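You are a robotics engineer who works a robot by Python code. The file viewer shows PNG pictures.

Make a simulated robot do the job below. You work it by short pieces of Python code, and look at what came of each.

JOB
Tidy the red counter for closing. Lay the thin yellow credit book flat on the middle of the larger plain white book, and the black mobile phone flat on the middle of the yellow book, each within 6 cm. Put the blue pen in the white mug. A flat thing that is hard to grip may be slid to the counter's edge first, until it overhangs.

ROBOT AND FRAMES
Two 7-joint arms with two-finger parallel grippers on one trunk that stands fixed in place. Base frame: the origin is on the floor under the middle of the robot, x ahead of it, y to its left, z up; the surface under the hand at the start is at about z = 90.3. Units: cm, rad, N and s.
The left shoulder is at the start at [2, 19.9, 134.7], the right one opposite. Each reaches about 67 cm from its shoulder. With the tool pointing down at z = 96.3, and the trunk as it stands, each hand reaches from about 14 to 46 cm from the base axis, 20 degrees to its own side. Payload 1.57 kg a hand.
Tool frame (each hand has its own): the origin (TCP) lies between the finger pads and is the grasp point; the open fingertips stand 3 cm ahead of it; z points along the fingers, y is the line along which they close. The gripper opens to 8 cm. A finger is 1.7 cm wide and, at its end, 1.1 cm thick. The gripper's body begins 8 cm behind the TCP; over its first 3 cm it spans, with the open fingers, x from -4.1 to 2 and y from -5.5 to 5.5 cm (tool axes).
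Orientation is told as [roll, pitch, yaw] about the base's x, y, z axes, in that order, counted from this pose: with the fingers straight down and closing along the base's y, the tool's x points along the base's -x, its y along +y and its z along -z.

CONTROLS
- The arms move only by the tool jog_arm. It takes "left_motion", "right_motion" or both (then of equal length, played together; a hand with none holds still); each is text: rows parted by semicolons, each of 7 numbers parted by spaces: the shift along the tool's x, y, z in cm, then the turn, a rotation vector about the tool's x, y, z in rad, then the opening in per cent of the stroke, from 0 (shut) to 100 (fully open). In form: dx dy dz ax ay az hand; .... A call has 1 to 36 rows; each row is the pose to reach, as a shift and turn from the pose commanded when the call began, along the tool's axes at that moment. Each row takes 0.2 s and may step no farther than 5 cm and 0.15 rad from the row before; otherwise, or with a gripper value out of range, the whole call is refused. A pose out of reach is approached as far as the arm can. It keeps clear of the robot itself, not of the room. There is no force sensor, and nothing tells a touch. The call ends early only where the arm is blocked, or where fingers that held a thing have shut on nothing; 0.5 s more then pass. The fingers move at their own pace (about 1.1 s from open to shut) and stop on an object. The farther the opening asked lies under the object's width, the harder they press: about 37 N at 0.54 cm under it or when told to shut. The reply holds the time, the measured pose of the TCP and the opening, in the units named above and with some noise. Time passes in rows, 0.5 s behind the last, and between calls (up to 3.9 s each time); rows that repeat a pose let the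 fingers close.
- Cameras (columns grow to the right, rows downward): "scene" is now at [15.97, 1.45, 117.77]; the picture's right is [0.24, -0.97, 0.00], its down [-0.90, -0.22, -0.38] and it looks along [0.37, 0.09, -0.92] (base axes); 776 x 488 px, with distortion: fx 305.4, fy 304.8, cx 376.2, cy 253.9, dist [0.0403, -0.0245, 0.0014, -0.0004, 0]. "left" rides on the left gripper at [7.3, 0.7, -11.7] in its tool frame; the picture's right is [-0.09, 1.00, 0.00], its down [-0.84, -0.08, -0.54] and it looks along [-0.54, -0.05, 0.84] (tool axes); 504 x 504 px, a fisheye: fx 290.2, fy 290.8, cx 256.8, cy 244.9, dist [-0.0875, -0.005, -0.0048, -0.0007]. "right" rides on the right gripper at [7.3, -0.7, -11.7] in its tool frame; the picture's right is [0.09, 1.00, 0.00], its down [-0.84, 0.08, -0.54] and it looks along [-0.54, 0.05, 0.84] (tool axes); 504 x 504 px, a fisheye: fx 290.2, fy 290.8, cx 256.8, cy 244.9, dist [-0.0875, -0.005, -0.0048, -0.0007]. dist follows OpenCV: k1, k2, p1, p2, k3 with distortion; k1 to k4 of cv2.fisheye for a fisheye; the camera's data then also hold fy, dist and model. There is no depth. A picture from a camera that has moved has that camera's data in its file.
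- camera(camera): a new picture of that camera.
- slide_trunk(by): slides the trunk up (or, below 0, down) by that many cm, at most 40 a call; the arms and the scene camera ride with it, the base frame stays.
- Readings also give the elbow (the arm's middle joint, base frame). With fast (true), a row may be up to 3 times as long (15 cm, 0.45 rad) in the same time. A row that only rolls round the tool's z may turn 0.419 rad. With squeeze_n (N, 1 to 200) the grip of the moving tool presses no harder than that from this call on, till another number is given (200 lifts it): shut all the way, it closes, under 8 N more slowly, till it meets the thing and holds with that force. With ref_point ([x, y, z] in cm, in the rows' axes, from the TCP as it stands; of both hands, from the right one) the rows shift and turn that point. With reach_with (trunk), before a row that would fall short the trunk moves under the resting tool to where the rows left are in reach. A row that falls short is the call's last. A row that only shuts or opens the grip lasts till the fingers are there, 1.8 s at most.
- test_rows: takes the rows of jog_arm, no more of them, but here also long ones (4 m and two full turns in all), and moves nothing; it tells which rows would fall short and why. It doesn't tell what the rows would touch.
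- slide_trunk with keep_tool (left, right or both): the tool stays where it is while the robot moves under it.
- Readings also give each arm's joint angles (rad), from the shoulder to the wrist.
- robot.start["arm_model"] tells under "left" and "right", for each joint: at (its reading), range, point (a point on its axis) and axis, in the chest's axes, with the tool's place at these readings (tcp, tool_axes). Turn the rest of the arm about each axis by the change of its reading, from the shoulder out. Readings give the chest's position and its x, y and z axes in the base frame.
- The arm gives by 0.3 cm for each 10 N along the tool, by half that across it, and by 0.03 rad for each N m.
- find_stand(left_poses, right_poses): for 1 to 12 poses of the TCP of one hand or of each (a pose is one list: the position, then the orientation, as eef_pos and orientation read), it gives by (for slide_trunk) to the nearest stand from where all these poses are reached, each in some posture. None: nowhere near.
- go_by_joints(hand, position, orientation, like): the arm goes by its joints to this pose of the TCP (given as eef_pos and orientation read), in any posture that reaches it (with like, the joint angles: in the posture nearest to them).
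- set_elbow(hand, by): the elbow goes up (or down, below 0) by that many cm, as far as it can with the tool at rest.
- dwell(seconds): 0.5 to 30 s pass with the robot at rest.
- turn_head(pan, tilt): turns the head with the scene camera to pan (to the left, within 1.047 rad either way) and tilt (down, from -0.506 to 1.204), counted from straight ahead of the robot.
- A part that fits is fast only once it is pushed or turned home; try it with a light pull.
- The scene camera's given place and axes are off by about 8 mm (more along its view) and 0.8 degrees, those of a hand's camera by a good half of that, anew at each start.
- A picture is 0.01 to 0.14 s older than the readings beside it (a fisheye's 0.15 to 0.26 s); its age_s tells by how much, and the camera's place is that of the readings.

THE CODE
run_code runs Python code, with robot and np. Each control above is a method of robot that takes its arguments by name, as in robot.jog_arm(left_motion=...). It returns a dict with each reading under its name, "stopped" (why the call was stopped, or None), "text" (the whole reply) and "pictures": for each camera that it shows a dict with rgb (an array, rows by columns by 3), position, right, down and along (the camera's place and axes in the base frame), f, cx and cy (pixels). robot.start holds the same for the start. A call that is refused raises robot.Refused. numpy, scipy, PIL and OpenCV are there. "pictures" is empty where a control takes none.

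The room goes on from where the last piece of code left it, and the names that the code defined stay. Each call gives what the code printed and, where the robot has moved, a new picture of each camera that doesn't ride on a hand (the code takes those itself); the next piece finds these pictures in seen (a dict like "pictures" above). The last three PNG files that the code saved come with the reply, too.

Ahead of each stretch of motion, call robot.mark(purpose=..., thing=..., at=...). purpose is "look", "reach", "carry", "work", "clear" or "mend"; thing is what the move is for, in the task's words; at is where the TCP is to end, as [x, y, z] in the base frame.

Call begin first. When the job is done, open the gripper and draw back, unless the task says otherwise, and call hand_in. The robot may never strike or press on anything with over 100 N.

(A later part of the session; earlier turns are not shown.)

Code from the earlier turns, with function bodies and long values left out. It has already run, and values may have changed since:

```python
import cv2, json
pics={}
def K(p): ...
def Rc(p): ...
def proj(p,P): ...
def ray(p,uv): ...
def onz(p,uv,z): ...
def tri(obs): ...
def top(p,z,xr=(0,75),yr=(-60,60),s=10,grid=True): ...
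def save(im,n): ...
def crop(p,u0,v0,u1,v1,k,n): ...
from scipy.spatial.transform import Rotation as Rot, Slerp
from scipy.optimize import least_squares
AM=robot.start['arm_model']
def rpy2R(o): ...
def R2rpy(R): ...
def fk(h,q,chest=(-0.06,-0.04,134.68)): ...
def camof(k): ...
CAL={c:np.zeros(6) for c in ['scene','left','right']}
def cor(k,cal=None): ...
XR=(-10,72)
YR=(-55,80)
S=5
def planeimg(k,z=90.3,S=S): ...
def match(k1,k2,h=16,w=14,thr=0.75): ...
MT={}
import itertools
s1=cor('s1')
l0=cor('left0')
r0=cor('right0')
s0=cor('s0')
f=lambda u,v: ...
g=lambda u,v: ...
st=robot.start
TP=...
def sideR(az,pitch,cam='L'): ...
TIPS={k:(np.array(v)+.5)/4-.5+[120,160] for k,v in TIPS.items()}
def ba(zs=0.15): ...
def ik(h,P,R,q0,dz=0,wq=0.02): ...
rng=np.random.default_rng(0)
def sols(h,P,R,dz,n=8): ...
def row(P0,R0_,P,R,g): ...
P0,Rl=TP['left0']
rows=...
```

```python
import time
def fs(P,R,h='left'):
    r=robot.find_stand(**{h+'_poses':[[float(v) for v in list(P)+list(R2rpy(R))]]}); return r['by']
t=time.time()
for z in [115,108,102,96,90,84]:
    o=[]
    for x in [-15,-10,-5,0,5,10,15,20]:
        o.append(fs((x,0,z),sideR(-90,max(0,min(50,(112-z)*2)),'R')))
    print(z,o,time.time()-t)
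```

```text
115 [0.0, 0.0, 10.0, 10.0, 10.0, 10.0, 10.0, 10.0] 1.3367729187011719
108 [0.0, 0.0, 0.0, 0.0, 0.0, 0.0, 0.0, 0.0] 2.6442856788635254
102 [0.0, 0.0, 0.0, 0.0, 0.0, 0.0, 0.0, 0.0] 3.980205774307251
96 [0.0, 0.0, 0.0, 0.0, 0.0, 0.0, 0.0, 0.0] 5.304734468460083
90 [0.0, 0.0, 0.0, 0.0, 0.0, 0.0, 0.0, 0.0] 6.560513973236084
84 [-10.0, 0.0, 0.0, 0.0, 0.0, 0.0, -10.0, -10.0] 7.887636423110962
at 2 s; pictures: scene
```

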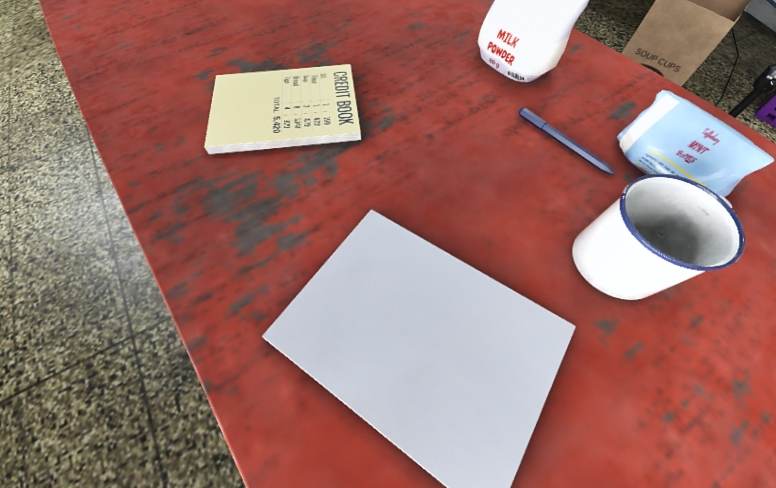

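```python
def flatR(az,pitch):  # fingers close horizontally, camera below
    R=sideR(az,pitch,'L'); return R@Rot.from_rotvec([0,0,-np.pi/2]).as_matrix()
print(flatR(-90,0).round(2))
for z in [116,114,112,110,108]:
    print(z,[fs((x,0,z),flatR(-90,0)) for x in [-20,-15,-10,-5,0,5,10,15,20,25]])
for z in [135,125,115,105,98]:
    print('back',z,[fs((x,0,z),sideR(-120,10,'R')) for x in [-15,-20,-25,-30,-35,-40,-45]])
```

```text
[[ 0.  1.  0.]
 [ 0.  0. -1.]
 [-1.  0.  0.]]
code9:6: UserWarning: Gimbal lock detected. Setting third angle to zero since it is not possible to uniquely determine all angles.
  print(z,[fs((x,0,z),flatR(-90,0)) for x in [-20,-15,-10,-5,0,5,10,15,20,25]])
116 [0.0, 0.0, 0.0, 0.0, 10.0, 10.0, 10.0, 10.0, 0.0, 0.0]
114 [0.0, 0.0, 0.0, 0.0, 0.0, 0.0, 0.0, 0.0, 0.0, 0.0]
112 [0.0, 0.0, 0.0, 0.0, 0.0, 0.0, 0.0, 0.0, 0.0, 0.0]
110 [0.0, 0.0, 0.0, 0.0, 0.0, 0.0, 0.0, 0.0, 0.0, 0.0]
108 [0.0, 0.0, 0.0, 0.0, 0.0, 0.0, 0.0, 0.0, 0.0, 0.0]
back 135 [30.0, 20.0, 20.0, 10.0, 10.0, 10.0, 0.0]
back 125 [20.0, 10.0, 10.0, 0.0, 0.0, 0.0, 0.0]
back 115 [10.0, 0.0, 0.0, 0.0, 0.0, 0.0, -10.0]
back 105 [0.0, 0.0, 0.0, 0.0, 0.0, -10.0, -20.0]
back 98 [0.0, 0.0, 0.0, -10.0, -10.0, -20.0, -30.0]
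at 2 s; pictures: scene
```

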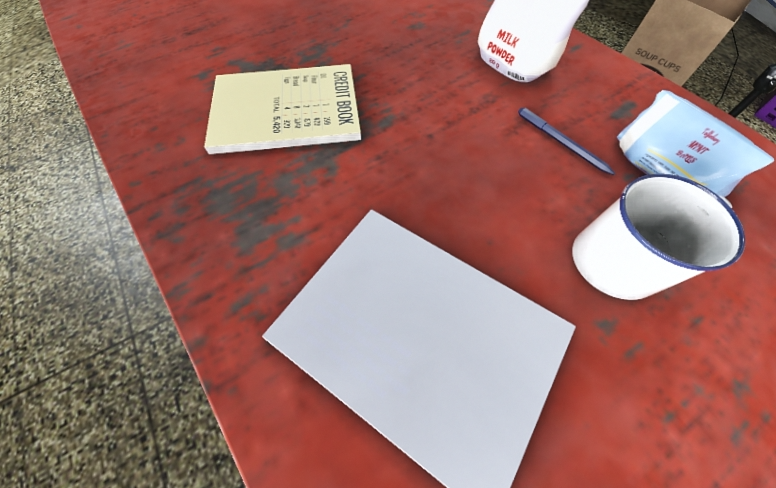

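```python
import warnings; warnings.filterwarnings('ignore')
def best(h,P,R,q0,dz):
    lo,hi=np.array(AM[h]['range']).T; ch=(-0.06,-0.04,134.68+dz)
    q,e,_=ik(h,np.array(P,float),R,np.array(q0,float),dz)
    def res(q):
        p,r,_=fk(h,q,ch); m=np.minimum(q-lo,hi-q); return np.r_[5*(p-P),100*Rot.from_matrix(r@R.T).as_rotvec(),np.maximum(0,.6-m)**2]
    s=least_squares(res,q,bounds=(lo,hi),max_nfev=80); q=s.x
    return q,np.linalg.norm(s.fun[:6])/5,np.minimum(q-lo,hi-q).min(),fk(h,q,ch)[2]
for dz in [-7,-10]:
  for y,az in [(33,7),(30,10),(30,17),(30,25),(33,17),(33,25),(36,25),(38,30),(33,35)]:
    q,e,m,pts=best('left',(-4,y,90.9),sideR(az,2,'R'),[-.9,0,.6,.8,0,1.6,2],dz)
    print(dz,y,az,'err %.2f margin %.2f'%(e,m),q.round(2),pts[3].round(0),fs((-4,y,90.9-dz),sideR(az,2,'R')),fs((-4,y,90.9-dz),sideR(az,2,'L')),
      '| back 6:', '%.2f %.2f'%best('left',np.array((-4,y,90.9))-6*sideR(az,2,'R')[:,2],sideR(az,2,'R'),q,dz)[1:3])
for P,az,pt in [((16.2,15.6,95),-65,12),((14,20,96),-65,45),((14,14,95),-45,12)]:
    q,e,m,pts=best('left',P,sideR(az,pt,'R'),[-.5,.8,-.5,1.6,1,1.2,1],-10); print(P,az,pt,e,m,q.round(2),pts[[3,5]].round(0).tolist())
```

```text
-7 33 7 err 0.00 margin 0.10 [-0.82  0.16  0.39  0.4  -0.06  1.91  1.94] [-14.  25. 110.] -30.0 -30.0 | back 6: 2.46 0.00
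-7 30 10 err 0.00 margin 0.21 [-0.9  -0.02  0.57  0.65 -0.22  1.8   1.95] [-15.  21. 111.] -20.0 None | back 6: 1.88 0.00
-7 30 17 err 0.00 margin 0.22 [-0.93 -0.11  0.58  0.77 -0.16  1.7   1.94] [-16.  19. 112.] -10.0 None | back 6: 1.27 0.00
-7 30 25 err 0.00 margin 0.16 [-1.   -0.13  0.38  0.88  0.11  1.61  1.82] [-17.  18. 113.] -10.0 0.0 | back 6: 0.56 0.00
-7 33 17 err 0.00 margin 0.28 [-0.87 -0.07  0.74  0.7  -0.26  1.72  2.05] [-15.  20. 111.] -10.0 None | back 6: 1.41 0.00
-7 33 25 err 0.00 margin 0.22 [-0.94 -0.15  0.62  0.85 -0.07  1.59  1.98] [-16.  18. 112.] -10.0 None | back 6: 0.54 0.00
-7 36 25 err 0.00 margin 0.28 [-0.87 -0.12  0.82  0.8  -0.22  1.59  2.1 ] [-15.  19. 111.] -10.0 None | back 6: 0.69 0.03
-7 38 30 err 0.00 margin 0.27 [-0.87 -0.13  0.82  0.86 -0.15  1.5   2.11] [-15.  19. 111.] -10.0 None | back 6: 0.16 0.07
-7 33 35 err 0.00 margin 0.12 [-1.03 -0.13  0.31  1.01  0.33  1.49  1.76] [-17.  18. 113.] -10.0 0.0 | back 6: 0.00 0.20
-10 33 7 err 0.00 margin 0.23 [-0.92 -0.11  0.98  0.88 -0.53  1.77  2.23] [-16.  19. 109.] -10.0 -30.0 | back 6: 1.04 0.00
-10 30 10 err 0.00 margin 0.18 [-0.98 -0.22  0.89  1.   -0.48  1.71  2.16] [-17.  17. 110.] -10.0 0.0 | back 6: 0.47 0.00
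-10 30 17 err 0.00 margin 0.12 [-1.03 -0.27  0.77  1.07 -0.33  1.61  2.1 ] [-17.  15. 111.] -10.0 0.0 | back 6: 0.00 0.04
-10 30 25 err 0.00 margin 0.05 [-1.11 -0.28  0.56  1.15 -0.08  1.5   1.96] [-18.  14. 112.] -10.0 0.0 | back 6: 0.00 0.10
-10 33 17 err 0.00 margin 0.16 [-0.95 -0.24  0.94  1.03 -0.42  1.62  2.22] [-17.  16. 110.] -10.0 0.0 | back 6: 0.00 0.03
-10 33 25 err 0.00 margin 0.12 [-1.03 -0.28  0.75  1.13 -0.2   1.48  2.1 ] [-17.  15. 111.] -10.0 0.0 | back 6: 0.00 0.16
-10 36 25 err 0.00 margin 0.15 [-0.96 -0.25  0.93  1.09 -0.31  1.48  2.22] [-17.  16. 110.] -10.0 0.0 | back 6: 0.00 0.21
-10 38 30 err 0.00 margin 0.15 [-0.96 -0.25  0.91  1.13 -0.23  1.39  2.21] [-17.  16. 110.] -10.0 0.0 | back 6: 0.00 0.17
-10 33 35 err 0.00 margin 0.02 [-1.13 -0.28  0.49  1.25  0.14  1.36  1.88] [-18.  14. 113.] -10.0 0.0 | back 6: 0.00 0.02
(16.2, 15.6, 95) -65 12 2.594369407802289e-06 0.5321216896844798 [-0.48  1.4  -0.8   1.98  0.35  0.74  1.65] [[1.0, 43.0, 119.0], [8.0, 34.0, 99.0]]
(14, 20, 96) -65 45 0.0009450005650189208 0.04661978143580692 [-0.43  1.99 -0.93  2.47  1.27  0.35  0.94] [[7.0, 43.0, 131.0], [8.0, 33.0, 111.0]]
(14, 14, 95) -45 12 6.474675000190915e-05 0.38089096053390037 [-0.57  1.3  -1.04  2.13  0.96  0.83  0.9 ] [[-2.0, 42.0, 117.0], [-1.0, 29.0, 99.0]]
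at 2 s; pictures: scene
```

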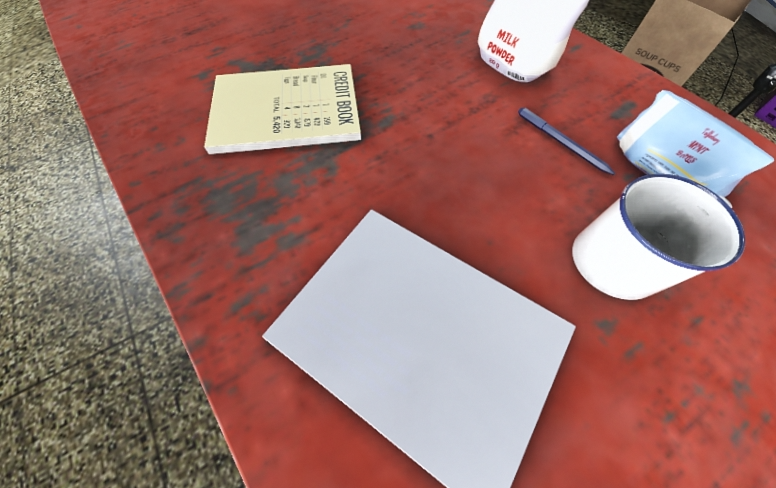

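```python
s1=cor('s1');l0=cor('left0');r0=cor('right0');s0=cor('s0'); ZT=90.25
A=tri([(s1,f(963,85)),(l0,g(733,745))])[0];B=tri([(s1,f(1020,494)),(l0,g(102,494))])[0];D=tri([(s1,f(157,153)),(l0,g(940,128))])[0];C=onz(s1,f(113,627),ZT)[0]
print(A,B,C,D); E=onz(s1,[(246,487),(160,289),(87,116)],ZT); EL=np.polyfit(E[:,1],E[:,0],1); print(E,EL)
WB=np.array([tri([(s0,(404.5,214)),(l0,(89.5,137)),(r0,(326,116))])[0],tri([(s0,(177,254)),(l0,(196,52)),(r0,(443.5,98.5))])[0],onz(s0,(165,457),91.3)[0],tri([(s0,(452,392)),(l0,(55,78)),(r0,(288.5,17))])[0]]);print(WB,WB.mean(0))
c0=((A+B+C+D)/4)[:2]; v=(A+B-C-D); a0=np.degrees(np.arctan2(v[1],v[0])); print(c0,a0)
def downR(yaw): return rpy2R([0,0,np.radians(yaw)])
def u(a): return np.array([np.cos(np.radians(a)),np.sin(np.radians(a))])
def pushpose(c,a,back=0,z=93.55):
    corner=c+9.5*u(a)+7*u(a+90); return np.r_[corner-(3.15-back)*u(a+45),z],downR(a+45)
c1=np.array([2.9,33.]);a1=20.
def bookat(t):
    ch=c1-c0; ang=np.radians(a1-a0); zc=complex(*ch)*(np.exp(1j*ang*t)-1)/(np.exp(1j*ang)-1)
    return c0+[zc.real,zc.imag],a0+(a1-a0)*t
CMD={h:[np.array(st[h+'_eef_pos']),downR(0),100.] for h in ['left','right']}
def test(h,poses):
    P0,Rr,_=CMD[h]
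    return robot.test_rows(**{h+'_motion':';'.join(row(P0,Rr,p[0],p[1],p[2] if len(p)>2 else 100) for p in poses)})['text']
seq=[pushpose(c0,a0,1.5,101),pushpose(c0,a0,1.5)]+[pushpose(*bookat(t)) for t in [0,.25,.5,.75,1]]+[pushpose(c1,a1,1,97)]
print(test('left',seq))
G=np.r_[c1-8.5*u(a1),100.85]
ax=np.r_[u(a1),0]
for cam in 'RL':
    s2=seq+[(G-5*ax+[0,0,.5],sideR(a1,15,cam)),(G,sideR(a1,0,cam)),((16.2,15.6,97),sideR(-65,13,cam)),((14,20,97),sideR(-65,45,cam))]
    print(cam,test('left',s2))
    s2=seq+[((0,38,100),sideR(a1+5,65,cam)),((-8,36,100),sideR(a1+10,40,cam)),(G-5*ax+[0,0,.5],sideR(a1,15,cam)),(G,sideR(a1,0,cam)),((16.2,15.6,97),sideR(-65,13,cam)),((14,20,97),sideR(-65,45,cam))]
    print(cam,test('left',s2))
```

```text
[31.86 46.27 91.32] [26.32 33.3  91.51] [ 8.97665891 40.69813701 90.25      ] [14.39 53.64 91.31]
[[ 1.84843967  6.35138243 90.25      ]
 [-0.1831239  25.54290777 90.25      ]
 [-3.05665369 55.88188896 90.25      ]] [-0.09864154  2.42234644]
[[30.95        2.78       91.25      ]
 [21.82       22.81       91.27      ]
 [ 6.84124985 15.80078229 91.3       ]
 [16.08       -4.06       91.12      ]] [18.92281246  9.33269557 91.235     ]
[20.38666473 43.47703425] -22.987099957908928
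every row is in reach
R left hand would fall short: row 9, 10, 11, 12 (row 9: the arm would meet the robot's body; short by 18.5 cm and 1.292 rad; another posture of the arm reaches the last pose; with reach_with the robot looks for a place from which the rows are in reach)
R left hand would fall short: row 9, 10, 11, 12, 13 (row 9: the arm would meet the robot's body; short by 5.6 cm and 0.576 rad; another posture of the arm reaches the last pose; with reach_with the robot looks for a place from which the rows are in reach)
L every row is in reach
L left hand would fall short: row 9 (row 9: the arm would meet the robot's body; short by 0.8 cm and 0.192 rad; another posture of the arm reaches the last pose; with reach_with the robot looks for a place from which the rows are in reach)
at 2 s; pictures: scene
```

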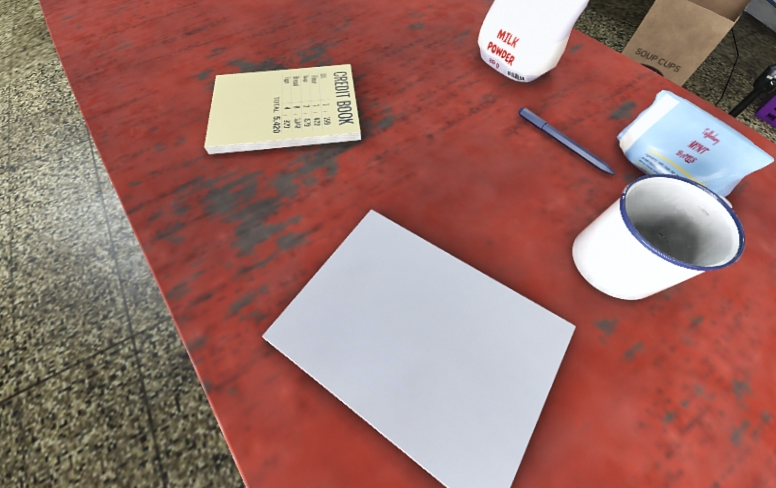

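```python
from scipy.ndimage import gaussian_filter1d
def plan(h,wps,v=3.0,w=0.12,sm=0.05,nmin=3,n=None):
    P0,Rr,g0=CMD[h]; W=[(P0,Rr,g0)]
    for p in wps: W.append((np.array(p[0],float),p[1],p[2] if len(p)>2 else W[-1][2]))
    d=[max(np.linalg.norm(b[0]-a[0])/v,Rot.from_matrix(a[1].T@b[1]).magnitude()/w,abs(b[2]-a[2])/16,1e-3) for a,b in zip(W,W[1:])]
    s=np.r_[0,np.cumsum(d)];T=s[-1];N=600; ss=np.linspace(0,T,N)
    X=np.array([np.interp(ss,s,[np.r_[a[0],a[2]][i] for a in W]) for i in range(4)]).T
    Q=Slerp(s,Rot.from_matrix([a[1] for a in W]))(np.clip(ss,0,T)).as_quat()
    for i in range(1,N):
        if Q[i]@Q[i-1]<0: Q[i]*=-1
    Z=np.c_[X,Q]
    if sm>0:
        Zp=np.r_[2*Z[0]-Z[:0:-1],Z,2*Z[-1]-Z[-2::-1]]; Z=gaussian_filter1d(Zp,sm*N,axis=0)[N-1:2*N-1]
    n=n or max(nmin,int(np.ceil(T+1.5)))
    k=np.arange(n)+.5; sp=np.minimum(1,np.minimum(k+.4,n-k+.4)/2.4); c=np.cumsum(sp)/sp.sum()
    out=[]
    for t in c:
        z=np.array([np.interp(t*T,ss,Z[:,i]) for i in range(8)]); out.append((z[:3],Rot.from_quat(z[4:]).as_matrix(),float(np.clip(z[3],0,100))))
    return out
LAST={}
def show(r,hs=('left','right')):
    LAST.clear();LAST.update(r)
    print('t',r['time_s'],'stopped',r['stopped'],'chest',r['chest position'])
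    for h in hs:
        print(h,r[h+'_eef_pos'],'cmd',CMD[h][0].round(2),'rot err %.3f'%Rot.from_matrix(rpy2R(r[h+'_orientation'])@CMD[h][1].T).magnitude(),'w',r[h+'_width'],'q',r[h+'_joint angles'],'elbow',r[h+'_elbow'])
    if r['stopped']: print(r['text'])
def run(plans,**kw):
    a={h+'_motion':';'.join(row(CMD[h][0],CMD[h][1],*p) for p in pl) for h,pl in plans.items()}
    r=robot.jog_arm(**a,**kw)
    for h,pl in plans.items():
        CMD[h]=[np.array(pl[-1][0]),pl[-1][1],pl[-1][2]]
    show(r,list(plans)); return r
def snap(c,k,sv=True):
    pics[k]=robot.camera(camera=c)['pictures'][c]
    if sv: save(cv2.resize(pics[k]['rgb'],None,fx=2,fy=2,interpolation=cv2.INTER_CUBIC),k+'.png')
    return cor(k)
Pp,Rp=pushpose(c0,a0,1.5)
robot.mark(purpose="reach",thing="yellow credit book",at=[float(x) for x in Pp])
pl=plan('left',[(Pp+[0,-.5,13],Rp),(Pp+[0,0,5],Rp)],sm=.1)
print(len(pl),test('left',pl))
r=run({'left':pl}); print(r['text'][:200])
p=snap('left','left1')
save(top(p,91.4,(15,45),(28,62),25),'t.png')
```

```text
12 every row is in reach
t 4.4 stopped None chest [-0.06, -0.04, 134.63]
left [30.36, 45.67, 98.65] cmd [30.34 45.59 98.55] rot err 0.003 w 8.0 q [0.822, 1.218, -1.18, 1.171, 1.464, -1.183, 0.307] elbow [10.22, 41.53, 128.12]
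time_s: 4.4
left_eef_pos: [30.36, 45.67, 98.65]
left_orientation: [0.003, -0.001, 0.383]
left_width: 8.0
left_joint angles: [0.822, 1.218, -1.18, 1.171, 1.464, -1.183, 0.307]
left_elbow: [10.22, 41.53
at 4 s; pictures: scene, left1.png, t.png
```

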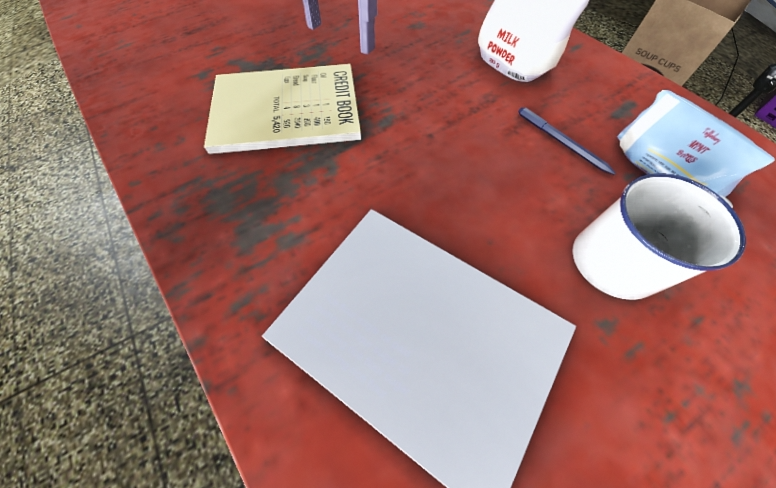

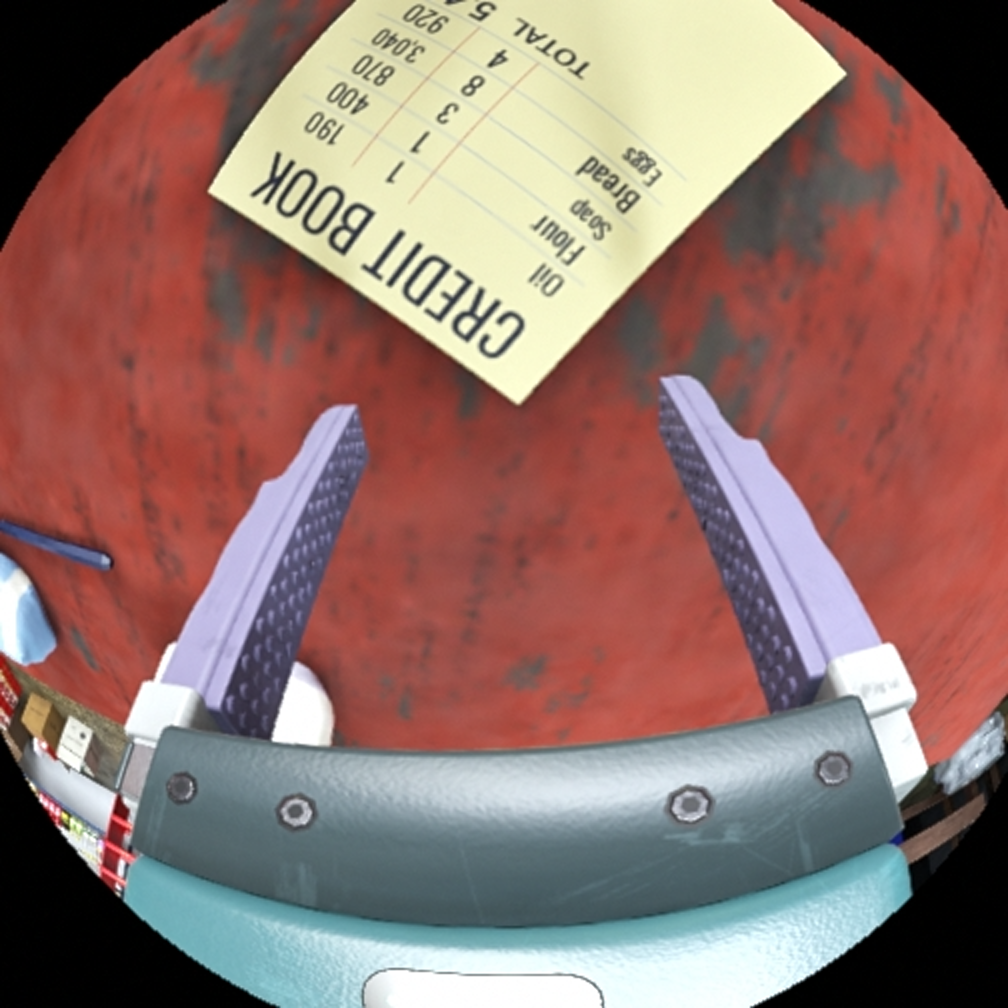

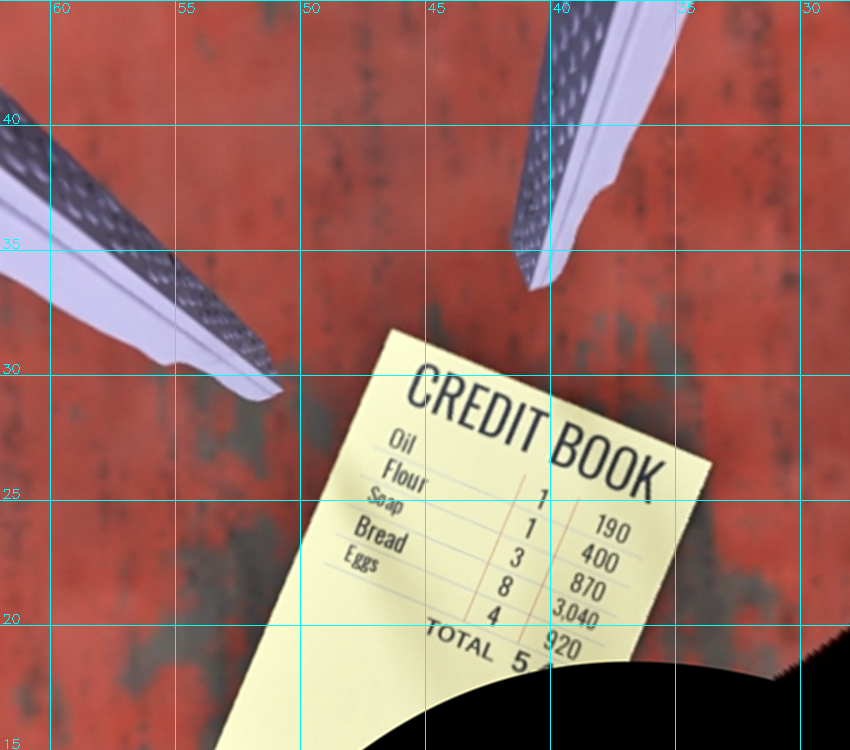

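```python
for a in ['left0','s1']:
    MT['left1',a]=match('left1',a,h=12,w=6); print(len(MT['left1',a]))
ZT=ba(0.3)
l1=cor('left1');l0=cor('left0');s1=cor('s1')
h2=lambda u,v:((u+.5)/2-.5,(v+.5)/2-.5)
print(tri([(s1,f(963,85)),(l0,g(733,745)),(l1,h2(519,405))]),tri([(s1,f(1020,494)),(l0,g(102,494)),(l1,h2(208,190))]),tri([(s1,f(157,153)),(l0,g(940,128)),(l1,h2(847,73))]))
```

```text
79
65
scene [-0.3445  0.4347 -0.3517  0.0011 -0.008   0.0071]
left [-0.0289 -0.059   0.8334 -0.0088  0.0025  0.0037]
right [-7.127e-01 -5.550e-02  4.760e-01 -4.200e-03  3.000e-04 -3.800e-03]
z,w [90.20096204  4.04293517] rms 0.46225492542524593 tips [ 0.1 -0.3  1.3 -0.8 -0.8 -0.5 -0.7  0.2 -1.5 -0.2 -0.7  1.4 -0.1 -0.6
 -0.2  0.6]
(array([31.92, 46.4 , 91.3 ]), [0.01, 0.01, 0.01]) (array([26.39, 33.45, 91.37]), [0.04, 0.08, 0.06]) (array([14.39, 53.73, 91.36]), [0.04, 0.03, 0.05])
at 4 s; pictures: none, as the robot has not moved
```

```python
c0=c0+[.05,.12]; ZP=93.45
Pe,Re=pushpose(c1,a1,0,ZP)
robot.mark(purpose="work",thing="yellow credit book: slide it to the counter's edge",at=[float(x) for x in Pe])
pl1=plan('left',[pushpose(c0,a0,1.4,ZP)],v=2,n=4)
keep=list(CMD['left']); CMD['left']=list(pl1[-1])
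pl2=plan('left',[pushpose(*bookat(t),0,ZP) for t in np.linspace(0,.6,7)],v=1.2,sm=.03)
CMD['left']=keep
print(len(pl1+pl2),test('left',pl1+pl2))
r=run({'left':pl1+pl2})
p=snap('left','left2'); ps=snap('scene','s2',False)
im=top(ps,91.35,(-15,35),(10,60),18)
def drawrect(im,c,a,L,W,xr,yr,s,col=(0,0,255)):
    pts=np.array([c+i*L/2*u(a)+j*W/2*u(a+90) for i,j in [(1,1),(1,-1),(-1,-1),(-1,1)]])
    cv2.polylines(im,[np.c_[(yr[1]-pts[:,1])*s,(xr[1]-pts[:,0])*s].round().astype(np.int32)],True,col,1)
drawrect(im,*bookat(.6),19,14,(-15,35),(10,60),18); save(im,'t.png')
```

```text
18 every row is in reach
t 8.4 stopped None chest [0.15, 0.1, 134.64]
left [16.76, 44.6, 94.59] cmd [15.94 43.93 93.45] rot err 0.017 w 7.95 q [0.356, 1.606, -1.297, 1.709, 1.422, -0.63, 1.011] elbow [3.36, 44.0, 133.19]
at 8 s; pictures: scene, left2.png, t.png
```

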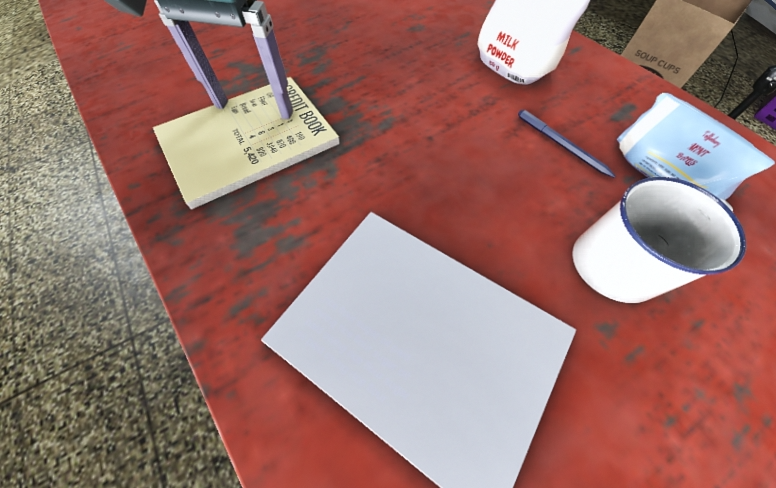

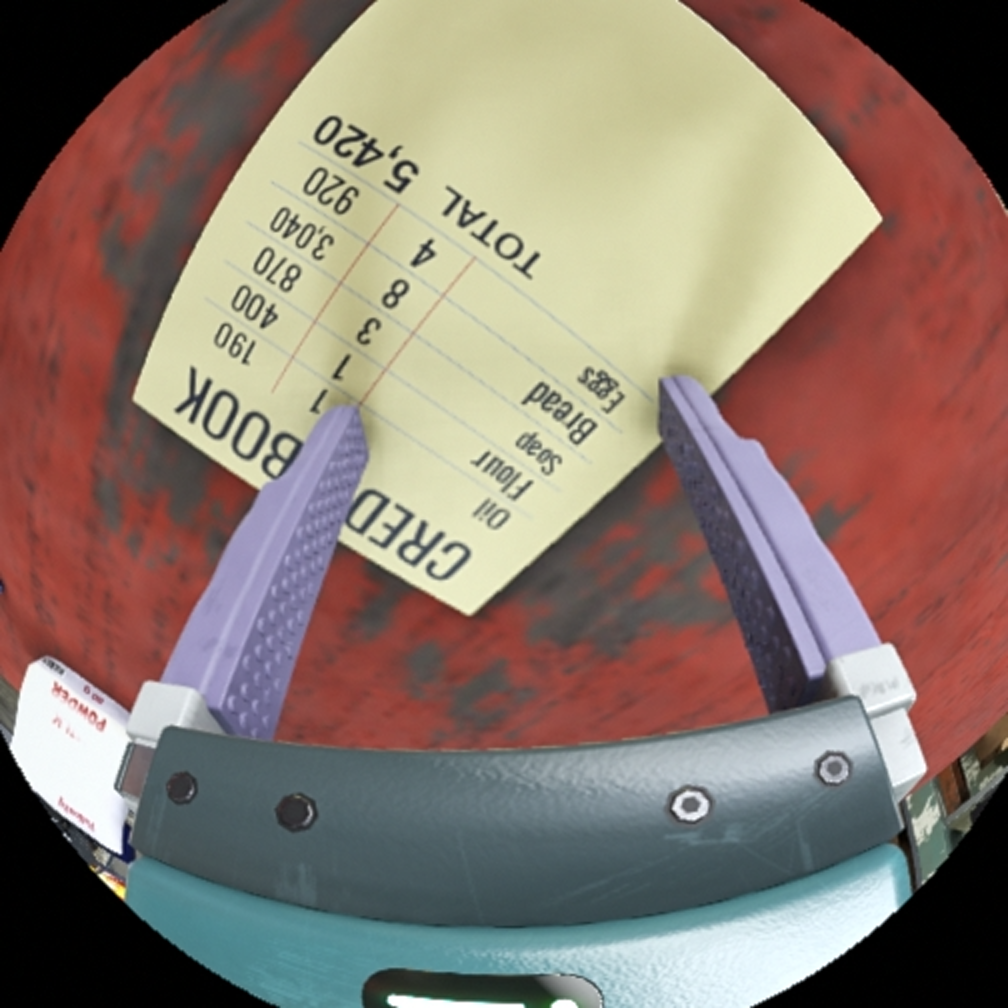

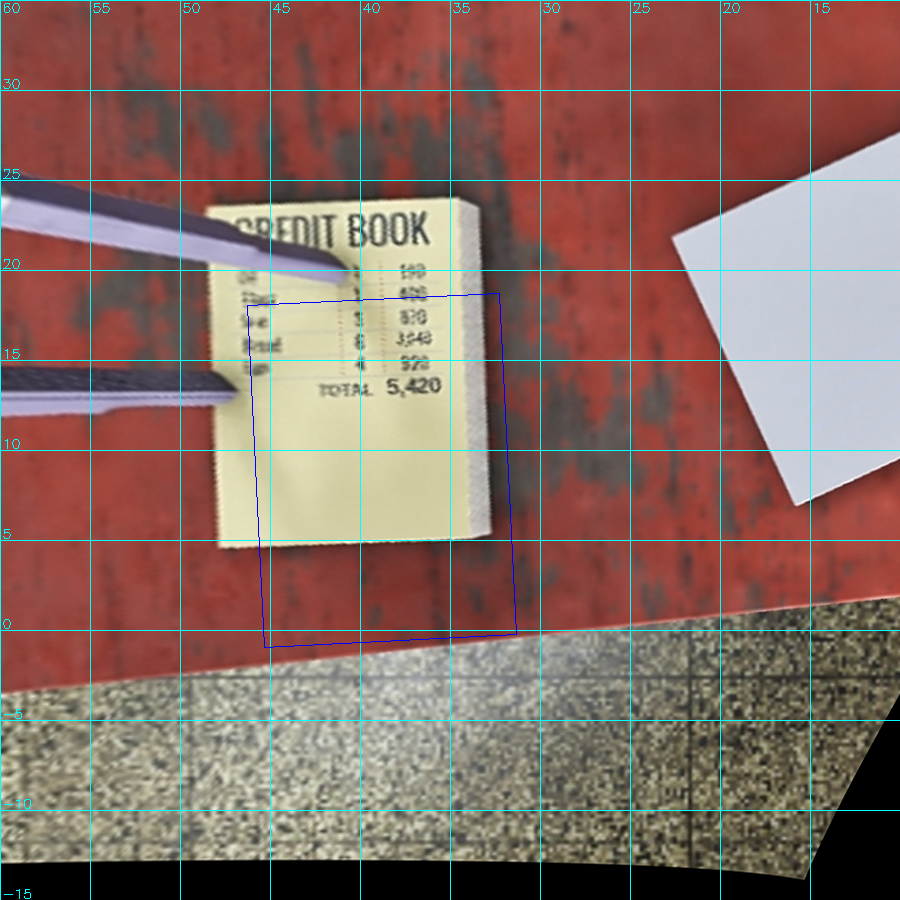

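```python
print(r['text'])
l2=cor('left2')
Q=onz(l2,[h2(471,615),h2(132,399),h2(883,217)],91.35); print(Q, np.linalg.norm(Q[0]-Q[1]),np.linalg.norm(Q[0]-Q[2]))
cb=((Q[1]+Q[2])/2)[:2]; v=Q[0]-Q[2]; ab=np.degrees(np.arctan2(v[1],v[0])); print(cb,ab)
Pm=np.array(r['left_eef_pos']); ym=np.degrees(r['left_orientation'][2])
rel=np.array([(Pm[:2]-cb)@u(ab),(Pm[:2]-cb)@u(ab+90)]); rya=ym-ab; print(rel,rya)
def dragpose(c,a,z=94.05): return np.r_[c+rel[0]*u(a)+rel[1]*u(a+90),z],downR(a+rya)
for c1,a1 in [((2.9,33),20),((2.7,35),20),((2.7,35),25),((3.0,31),15)]:
    c1=np.array(c1);G=np.r_[c1-8.5*u(a1),100.8];ax=np.r_[u(a1),0]
    seq=[dragpose(c1,a1),dragpose(c1,a1,97),(G-5*ax+[0,0,.5],sideR(a1,15)),(G,sideR(a1,0)),((16.2,15.6,97),sideR(-65,13)),((14,20,97),sideR(-65,45))]
    print(c1,a1,test('left',seq))
```

```text
time_s: 8.4
left_eef_pos: [16.76, 44.6, 94.59]
left_orientation: [0.001, -0.012, 0.823]
left_width: 7.95
left_joint angles: [0.356, 1.606, -1.297, 1.709, 1.422, -0.63, 1.011]
left_elbow: [3.36, 44.0, 133.19]
right_eef_pos: [34.51, -5.79, 119.99]
right_orientation: [0.003, -0.001, -0.001]
right_width: 7.98
right_joint angles: [1.517, 0.325, -1.241, 1.602, 1.527, -1.883, 1.262]
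right_elbow: [25.45, -24.97, 134.26]
left joints allow a turn about the tool's z of: [4.014, -1.92]
trunk travel left (down, up): [-72.2, 51.8]
chest position: [0.15, 0.1, 134.64]
chest axes: [[1.0, 0.0, 0.0021], [0.0, 1.0, 0.0024], [-0.0021, -0.0024, 1.0]]
head pan, tilt: [1.045, 1.098]
[[23.36914633 48.4311001  91.35      ]
 [23.98924085 34.46628311 91.35      ]
 [ 4.41053495 47.73618854 91.35      ]] 13.978577571937056 18.971342801731982
[14.1998879  41.10123582] 2.0991876602794175
[2.68655217 3.40264047] 45.05523887898733
[ 2.9 33. ] 20 left hand would fall short: row 3, 5, 6 (row 3: joint 4 at its end (1 is at the shoulder); short by 13.5 cm and 1.99 rad; another posture of the arm reaches the last pose; with reach_with the robot looks for a place from which the rows are in reach)
[ 2.7 35. ] 20 left hand would fall short: row 5, 6 (row 5: the arm would meet the robot's body; short by 16.2 cm and 2.985 rad; another posture of the arm reaches the last pose; with reach_with the robot looks for a place from which the rows are in reach)
[ 2.7 35. ] 25 left hand would fall short: row 5, 6 (row 5: the arm would meet the robot's body; short by 16.5 cm and 3.054 rad; another posture of the arm reaches the last pose; with reach_with the robot looks for a place from which the rows are in reach)
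[ 3. 31.] 15 left hand would fall short: row 3, 5, 6 (row 3: joint 4 at its end (1 is at the shoulder); short by 14.7 cm and 2.164 rad; another posture of the arm reaches the last pose; with reach_with the robot looks for a place from which the rows are in reach)
at 8 s; pictures: scene
```

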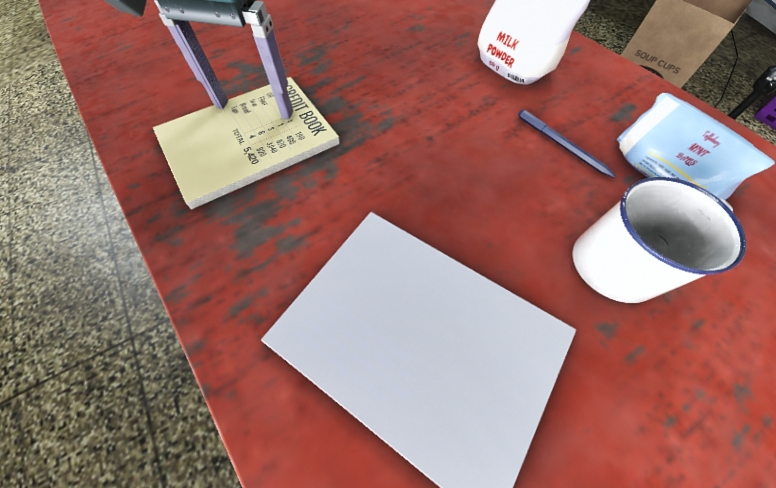

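```python
c1=np.array([2.7,35.]);a1=22.
Pe,Re=dragpose(c1+[-.2,-.2],a1+.4)
robot.mark(purpose="work",thing="yellow credit book: slide it to the counter's edge",at=[float(x) for x in Pe])
P_,R_,_=CMD['left']
pl=plan('left',[(P_+[-.3,-.05,.55],R_),(Pe,Re)],v=1.2,sm=.02)
print(len(pl),test('left',pl))
r=run({'left':pl}); print(r['chest axes'])
p=snap('left','left3'); ps=snap('scene','s3',False)
im=top(p,91.35,(-15,35),(10,60),18); drawrect(im,c1,a1,19,14,(-15,35),(10,60),18); save(im,'t.png')
```

```text
13 every row is in reach
t 11.4 stopped None chest [0.04, 0.17, 134.67]
left [3.94, 39.31, 94.55] cmd [ 3.69 38.97 94.05] rot err 0.010 w 7.99 q [0.382, 1.789, -1.812, 2.114, 0.41, -0.37, 2.3] elbow [0.71, 43.76, 136.89]
[[1.0, 0.0, 0.0008], [0.0, 1.0, 0.001], [-0.0008, -0.001, 1.0]]
at 11 s; pictures: scene, left3.png, t.png
```

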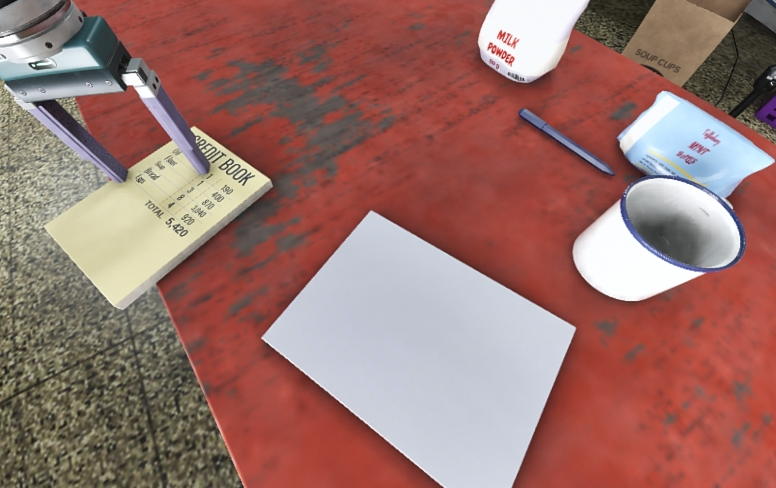

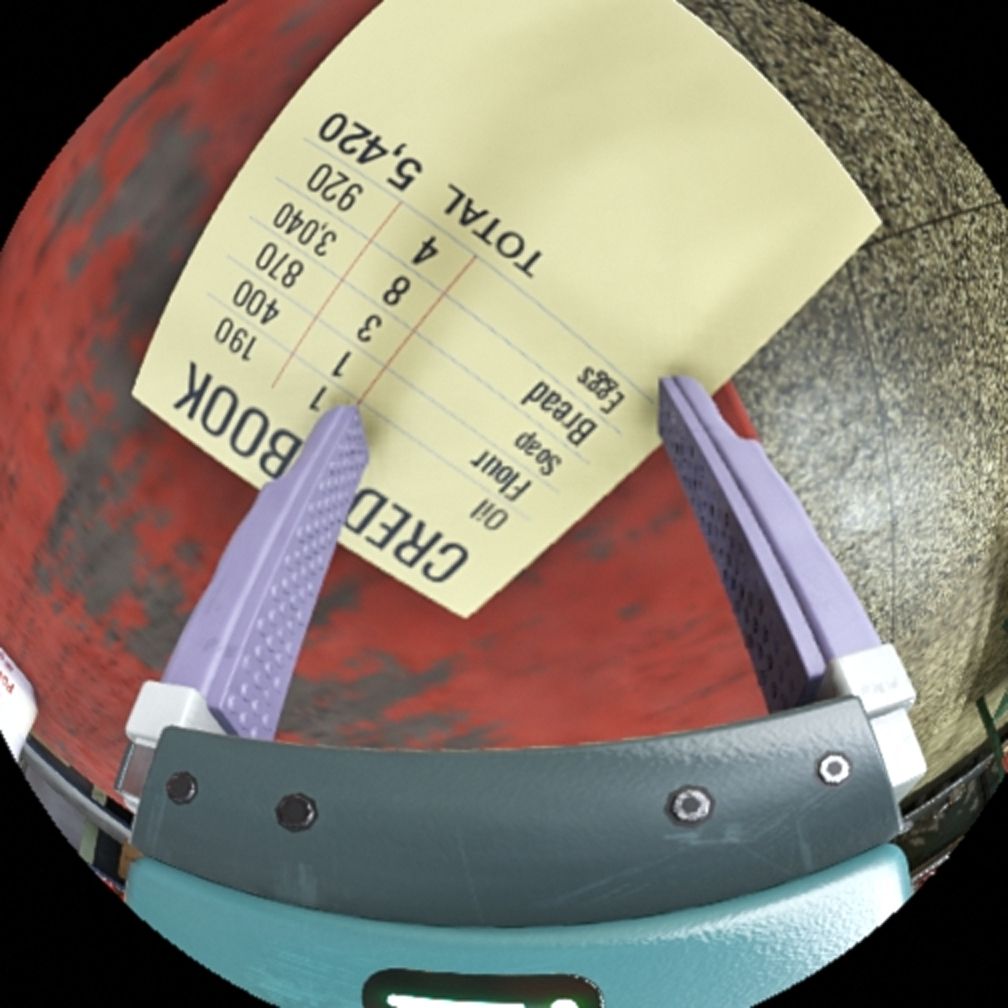

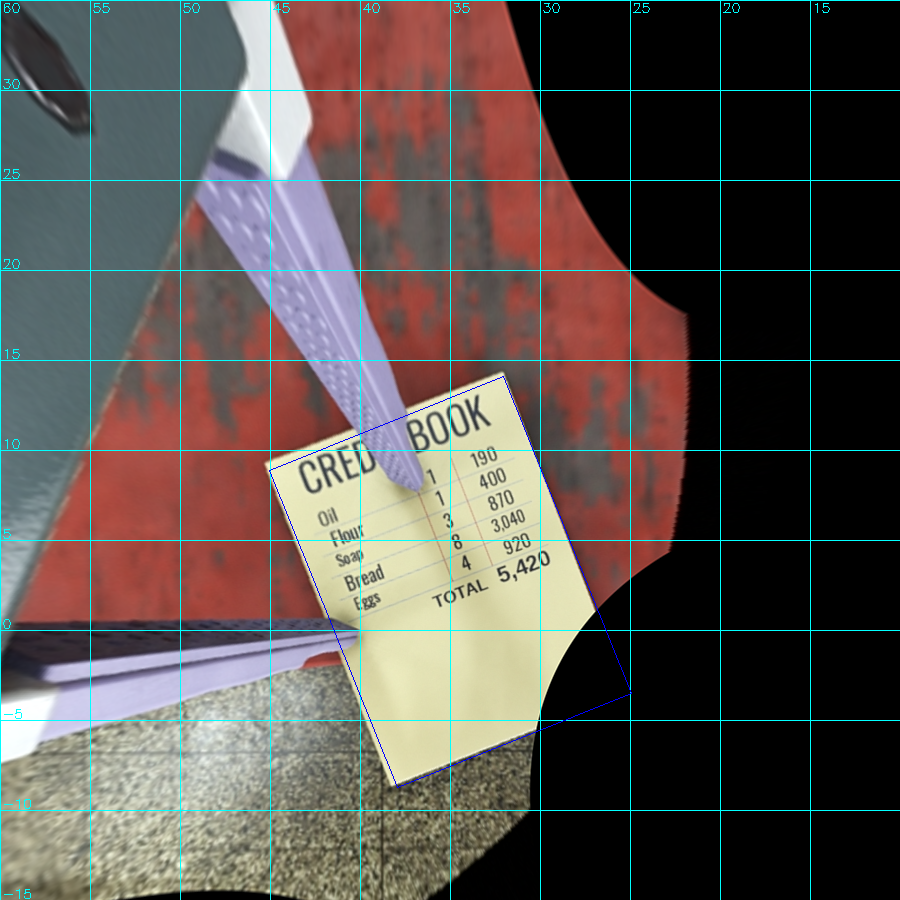

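```python
l3=cor('left3'); s3=cor('s3')
Q=onz(l3,[h2(467,617),h2(132,394),h2(882,221)],91.4); cb=((Q[1]+Q[2])/2)[:2]; v=Q[0]-Q[2]; ab=np.degrees(np.arctan2(v[1],v[0])); print(Q,cb,ab)
print(onz(s3,[(195,127),(271,180),(44,227),(115,306)],91.4))
ax=np.r_[u(ab),0]; G=np.r_[cb-8.5*u(ab),90.85]
qn=np.array(r['left_joint angles'])
lo,hi=np.array(AM['left']['range']).T
def ikq3(P,R,q3,q0,dz):
    ch=(-0.06,-0.04,134.68+dz)
    def res(q):
        p,r_,_=fk('left',q,ch); return np.r_[p-P,20*Rot.from_matrix(r_@R.T).as_rotvec(),5*(q[2]-q3)]
    s=least_squares(res,q0); return s.x,np.linalg.norm(s.fun)
for nm,P,pt,dz in [('G',G,0,-10),('G',G,0,-8),('pre',G-5*ax,15,-10),('pre',G-5*ax,15,-8),('pre',G-5*ax,25,-8)]:
    print(nm,pt,dz); q=np.array([-.96,-.25,.93,1.09,-.31,1.48,2.22])
    for q3 in [1.2,.8,.4,0,-.4,-.8,-1.2,-1.5]:
        q,e=ikq3(P,sideR(ab,pt,'R'),q3,q,dz); print('   ',q.round(2),round(e,2),np.minimum(q-lo,hi-q).min().round(2))
```

```text
[[ 9.18543096 45.25164737 91.4       ]
 [14.28721437 32.11582393 91.4       ]
 [-8.63786766 38.24766883 91.4       ]] [ 2.82467335 35.18174638] 21.453217741287673
[[ 9.11619869 44.79284885 91.4       ]
 [14.12253056 31.95609321 91.4       ]
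 [-8.46149738 38.05571784 91.4       ]
 [-3.42349282 25.22116637 91.4       ]]
G 0 -10
    [-0.83 -0.33  1.2   0.96 -0.58  1.73  2.28] 0.0 0.08
    [-0.98 -0.23  0.8   0.96 -0.25  1.65  2.1 ] 0.0 0.17
    [-1.09 -0.07  0.4   0.96  0.11  1.64  1.9 ] 0.0 0.06
    [-1.13  0.12  0.    0.96  0.48  1.7   1.7 ] 0.0 0.02
    [-1.09  0.31 -0.4   0.96  0.84  1.83  1.53] 0.0 0.06
    [-0.98  0.45 -0.8   0.96  1.15  1.99  1.42] 0.0 0.02
    [-0.83  0.54 -1.2   0.96  1.45  2.16  1.37] 0.0 -0.15
    [-0.7   0.56 -1.5   0.96  1.67  2.28  1.36] 0.0 -0.27
G 0 -8
    [-0.76 -0.23  1.2   0.73 -0.6   1.81  2.19] 0.0 0.17
    [-0.88 -0.15  0.8   0.73 -0.26  1.74  2.05] 0.0 0.25
    [-0.96 -0.03  0.4   0.73  0.11  1.73  1.9 ] 0.0 0.19
    [-0.99  0.11  0.    0.73  0.48  1.78  1.74] 0.0 0.16
    [-0.96  0.25 -0.4   0.73  0.83  1.87  1.62] 0.0 0.13
    [-0.88  0.36 -0.8   0.73  1.17  2.    1.53] 0.0 0.01
    [-0.76  0.43 -1.2   0.73  1.51  2.13  1.49] 0.0 -0.13
    [-0.66  0.45 -1.5   0.73  1.77  2.23  1.5 ] 0.0 -0.23
pre 15 -10
    [-1.01 -0.43  1.2   1.11 -0.68  1.61  2.35] 0.0 -0.03
    [-1.19 -0.33  0.8   1.11 -0.35  1.5   2.17] 0.0 -0.03
    [-1.31 -0.15  0.4   1.11  0.03  1.46  1.94] 0.0 -0.16
    [-1.36  0.08  0.    1.11  0.43  1.52  1.69] 0.0 -0.21
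    [-1.31  0.31 -0.4   1.11  0.81  1.67  1.49] 0.0 -0.16
    [-1.19  0.48 -0.8   1.12  1.13  1.85  1.36] 0.0 -0.03
    [-1.01  0.58 -1.2   1.12  1.41  2.04  1.3 ] 0.0 -0.03
    [-0.86  0.6  -1.5   1.12  1.61  2.17  1.29] 0.0 -0.17
pre 15 -8
    [-0.95 -0.36  1.2   0.96 -0.69  1.64  2.28] 0.0 0.04
    [-1.1  -0.27  0.8   0.96 -0.35  1.55  2.12] 0.0 0.05
    [-1.21 -0.12  0.4   0.96  0.03  1.51  1.92] 0.0 -0.06
    [-1.25  0.08  0.    0.96  0.42  1.56  1.72] 0.0 -0.1
    [-1.21  0.27 -0.4   0.96  0.8   1.68  1.54] 0.0 -0.06
    [-1.1   0.42 -0.8   0.96  1.14  1.84  1.43] 0.0 0.05
    [-0.95  0.5  -1.2   0.96  1.44  2.01  1.38] 0.0 -0.0
    [-0.82  0.53 -1.5   0.96  1.67  2.14  1.38] 0.0 -0.13
pre 25 -8
    [-1.04 -0.49  1.2   1.28 -0.82  1.43  2.44] 0.0 -0.09
    [-1.24 -0.37  0.8   1.28 -0.47  1.28  2.25] 0.0 -0.09
    [-1.39 -0.17  0.4   1.28 -0.04  1.21  1.97] 0.0 -0.24
    [-1.44  0.1  -0.    1.28  0.44  1.28  1.66] 0.0 -0.29
    [-1.39  0.37 -0.4   1.28  0.87  1.45  1.43] 0.0 -0.24
    [-1.24  0.56 -0.8   1.28  1.19  1.67  1.3 ] 0.0 -0.09
    [-1.04  0.67 -1.2   1.28  1.45  1.87  1.24] 0.0 0.11
    [-0.87  0.7  -1.5   1.28  1.63  2.02  1.24] 0.0 -0.01
at 11 s; pictures: none, as the robot has not moved
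```

```python
for nm,P,pt,dz in [('pre',G-4.8*ax,0,-8.5),('pre',G-4.8*ax,4,-8.5),('pre',G-4.8*ax,0,-9.5),('G',G,0,-8.5)]:
    print(nm,pt,dz); q=np.array([-.96,-.25,.93,1.09,-.31,1.48,2.22])
    for q3 in [.8,.4,0,-.4,-.8]:
        q,e=ikq3(P,sideR(ab,pt,'R'),q3,q,dz); print('   ',q.round(2),round(e,2),np.minimum(q-lo,hi-q).min().round(2))
DZ=8.5
up=(np.array([3.9,39.3,98.]),CMD['left'][1])
qu,e,_=ik('left',*up,qn); print(qu.round(2),e)
Ppre=G-4.8*ax+[0,0,DZ+.3]
qt,e=ikq3(Ppre,sideR(ab,4,'R'),-.3,np.array([-.96,.25,-.4,.73,.83,1.87,1.62]),0); print(qt.round(2),e)
for t in np.linspace(0,1,11):
    P,R,pts=fk('left',qu+(qt-qu)*t); tips=[(P+R@[0,s*4.5,3]).round(1) for s in (-1,1)]; print(round(t,1),P.round(1),R[:,2].round(2),tips)
for cam in 'RL':
  for via in [None,((-3,40,97),ab,50),((-5,42,98),ab+20,45),((-2,42,98),ab-20,50),((-2,38,97),ab-10,45),((0,42,97),ab,45),((-4,44,98),ab,55)]:
    seq=[(np.array([3.9,39.3,96.5]),CMD['left'][1])]+([(via[0],sideR(via[1],via[2],cam))] if via else [])+[(Ppre,sideR(ab,4,cam)),(G+[0,0,DZ],sideR(ab,0,cam)),((16.2,15.6,97),sideR(-65,13,cam)),((14,20,97),sideR(-65,45,cam))]
    print(cam,via,test('left',seq)[:150])
```

```text
pre 0 -8.5
    [-0.8  -0.02  0.8   0.23 -0.26  2.08  1.98] 0.61 -0.07
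    [-0.83  0.01  0.4   0.23  0.12  2.07  1.93] 0.61 -0.07
    [-0.83  0.06 -0.    0.23  0.49  2.09  1.88] 0.61 -0.08
    [-0.83  0.1  -0.4   0.23  0.87  2.12  1.84] 0.61 -0.11
    [-0.8   0.13 -0.8   0.23  1.25  2.16  1.81] 0.61 -0.15
pre 4 -8.5
    [-0.89 -0.1   0.8   0.46 -0.27  1.93  2.02] 0.0 0.08
    [-0.94 -0.02  0.4   0.46  0.09  1.92  1.92] 0.0 0.09
    [-0.96  0.06 -0.    0.46  0.45  1.94  1.82] 0.0 0.06
    [-0.94  0.15 -0.4   0.46  0.82  2.    1.73] 0.0 0.01
    [-0.89  0.22 -0.8   0.46  1.18  2.08  1.68] 0.0 -0.07
pre 0 -9.5
    [-0.81 -0.02  0.8   0.23 -0.25  2.1   1.99] 0.05 -0.09
    [-0.84  0.02  0.4   0.23  0.12  2.1   1.94] 0.05 -0.09
    [-0.84  0.06 -0.    0.23  0.5   2.11  1.89] 0.05 -0.1
    [-0.84  0.1  -0.4   0.23  0.87  2.14  1.84] 0.05 -0.13
    [-0.81  0.14 -0.8   0.23  1.25  2.18  1.82] 0.05 -0.18
G 0 -8.5
    [-0.91 -0.17  0.8   0.8  -0.25  1.72  2.07] 0.0 0.23
    [-1.   -0.05  0.4   0.8   0.11  1.7   1.9 ] 0.0 0.15
    [-1.03  0.11 -0.    0.8   0.48  1.75  1.73] 0.0 0.12
    [-1.    0.26 -0.4   0.8   0.83  1.86  1.59] 0.0 0.15
    [-0.91  0.39 -0.8   0.8   1.17  1.99  1.5 ] 0.0 0.01
[ 0.28  1.94 -1.68  2.23  0.54 -0.34  2.2 ] 3.033787307864287e-05
[-0.99  0.14 -0.3   0.53  0.72  1.96  1.73] 6.447146247594586e-14
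0.0 [ 3.9 39.3 98. ] [ 0.  0. -1.] [array([ 8.1, 37.6, 95. ]), array([-0.3, 41. , 95. ])]
0.1 [ 7.9 35.6 94.6] [ 0.11 -0.2  -0.97] [array([12.2, 33.1, 92.5]), array([ 4.3, 37. , 90.8])]
0.2 [11.4 31.3 92.2] [ 0.23 -0.4  -0.89] [array([15.9, 28.3, 91.3]), array([ 8.4, 31.8, 87.8])]
0.3 [14.3 27.2 91. ] [ 0.37 -0.55 -0.75] [array([18.9, 24.4, 91.3]), array([12. , 26.8, 86.1])]
0.4 [16.4 24.5 90.7] [ 0.53 -0.62 -0.58] [array([21. , 22.2, 92.2]), array([14.9, 23.1, 85.7])]
0.5 [17.2 23.7 90.9] [ 0.69 -0.6  -0.41] [array([21.8, 22.3, 93.3]), array([16.8, 21.5, 86. ])]
0.6 [16.2 24.7 91.2] [ 0.84 -0.48 -0.27] [array([20.6, 24.3, 94.4]), array([16.9, 22.2, 86.5])]
0.7 [12.9 26.9 91.8] [ 0.94 -0.29 -0.16] [array([16.9, 27.5, 95.4]), array([14.6, 24.6, 87.1])]
0.8 [ 7.1 29.3 92.9] [ 0.99 -0.06 -0.11] [array([10.6, 30.5, 96.8]), array([ 9.5, 27.8, 88.3])]
0.9 [-0.8 30.8 95.3] [ 0.98  0.17 -0.08] [array([ 2.3, 32.1, 99.5]), array([ 1.9, 30.4, 90.6])]
1.0 [-9.6 30.3 99.6] [ 0.93  0.36 -0.07] [array([ -6.5,  31.5, 103.9]), array([-7.1, 31.3, 95. ])]
R None left hand would fall short: row 2, 3, 4, 5 (row 2: the arm would meet the robot's body; short by 14.4 cm and 1.449 rad; another posture of the arm rea
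R ((-3, 40, 97), np.float64(21.453217741287673), 50) left hand would fall short: row 2, 3, 4, 5, 6 (row 2: joint 2, 3 at its end (1 is at the shoulder); short by 3.5 cm and 0.524 rad; another posture of 
R ((-5, 42, 98), np.float64(41.45321774128767), 45) left hand would fall short: row 2, 3, 4, 5, 6 (row 2: joint 2, 3 at its end (1 is at the shoulder); short by 5.4 cm and 0.768 rad; another posture of 
R ((-2, 42, 98), np.float64(1.4532177412876734), 50) left hand would fall short: row 2, 3, 4, 5, 6 (row 2: the arm would meet the robot's body; short by 4.7 cm and 0.576 rad; another posture of the arm r
R ((-2, 38, 97), np.float64(11.453217741287673), 45) left hand would fall short: row 2, 3, 4, 5, 6 (row 2: the arm would meet the robot's body; short by 4.3 cm and 0.681 rad; another posture of the arm r
R ((0, 42, 97), np.float64(21.453217741287673), 45) left hand would fall short: row 2, 3, 4, 5, 6 (row 2: joint 2, 3 at its end (1 is at the shoulder); short by 2.2 cm and 0.506 rad; another posture of 
R ((-4, 44, 98), np.float64(21.453217741287673), 55) left hand would fall short: row 2, 3, 4, 5, 6 (row 2: the arm would meet the robot's body; short by 6.8 cm and 0.698 rad; another posture of the arm r
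L None left hand would fall short: row 4, 5 (row 4: the arm would meet the robot's body; short by 15.9 cm and 2.932 rad; another posture of the arm reaches t
L ((-3, 40, 97), np.float64(21.453217741287673), 50) left hand would fall short: row 5, 6 (row 5: the arm would meet the robot's body; short by 15.9 cm and 2.932 rad; another posture of the arm reaches t
L ((-5, 42, 98), np.float64(41.45321774128767), 45) left hand would fall short: row 5, 6 (row 5: the arm would meet the robot's body; short by 15.9 cm and 2.932 rad; another posture of the arm reaches t
L ((-2, 42, 98), np.float64(1.4532177412876734), 50) left hand would fall short: row 5, 6 (row 5: the arm would meet the robot's body; short by 15.8 cm and 2.932 rad; another posture of the arm reaches t
L ((-2, 38, 97), np.float64(11.453217741287673), 45) left hand would fall short: row 5, 6 (row 5: the arm would meet the robot's body; short by 15.8 cm and 2.932 rad; another posture of the arm reaches t
L ((0, 42, 97), np.float64(21.453217741287673), 45) left hand would fall short: row 5, 6 (row 5: the arm would meet the robot's body; short by 15.9 cm and 2.932 rad; another posture of the arm reaches t
L ((-4, 44, 98), np.float64(21.453217741287673), 55) left hand would fall short: row 5, 6 (row 5: the arm would meet the robot's body; short by 15.8 cm and 2.932 rad; another posture of the arm reaches t
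at 11 s; pictures: scene
```

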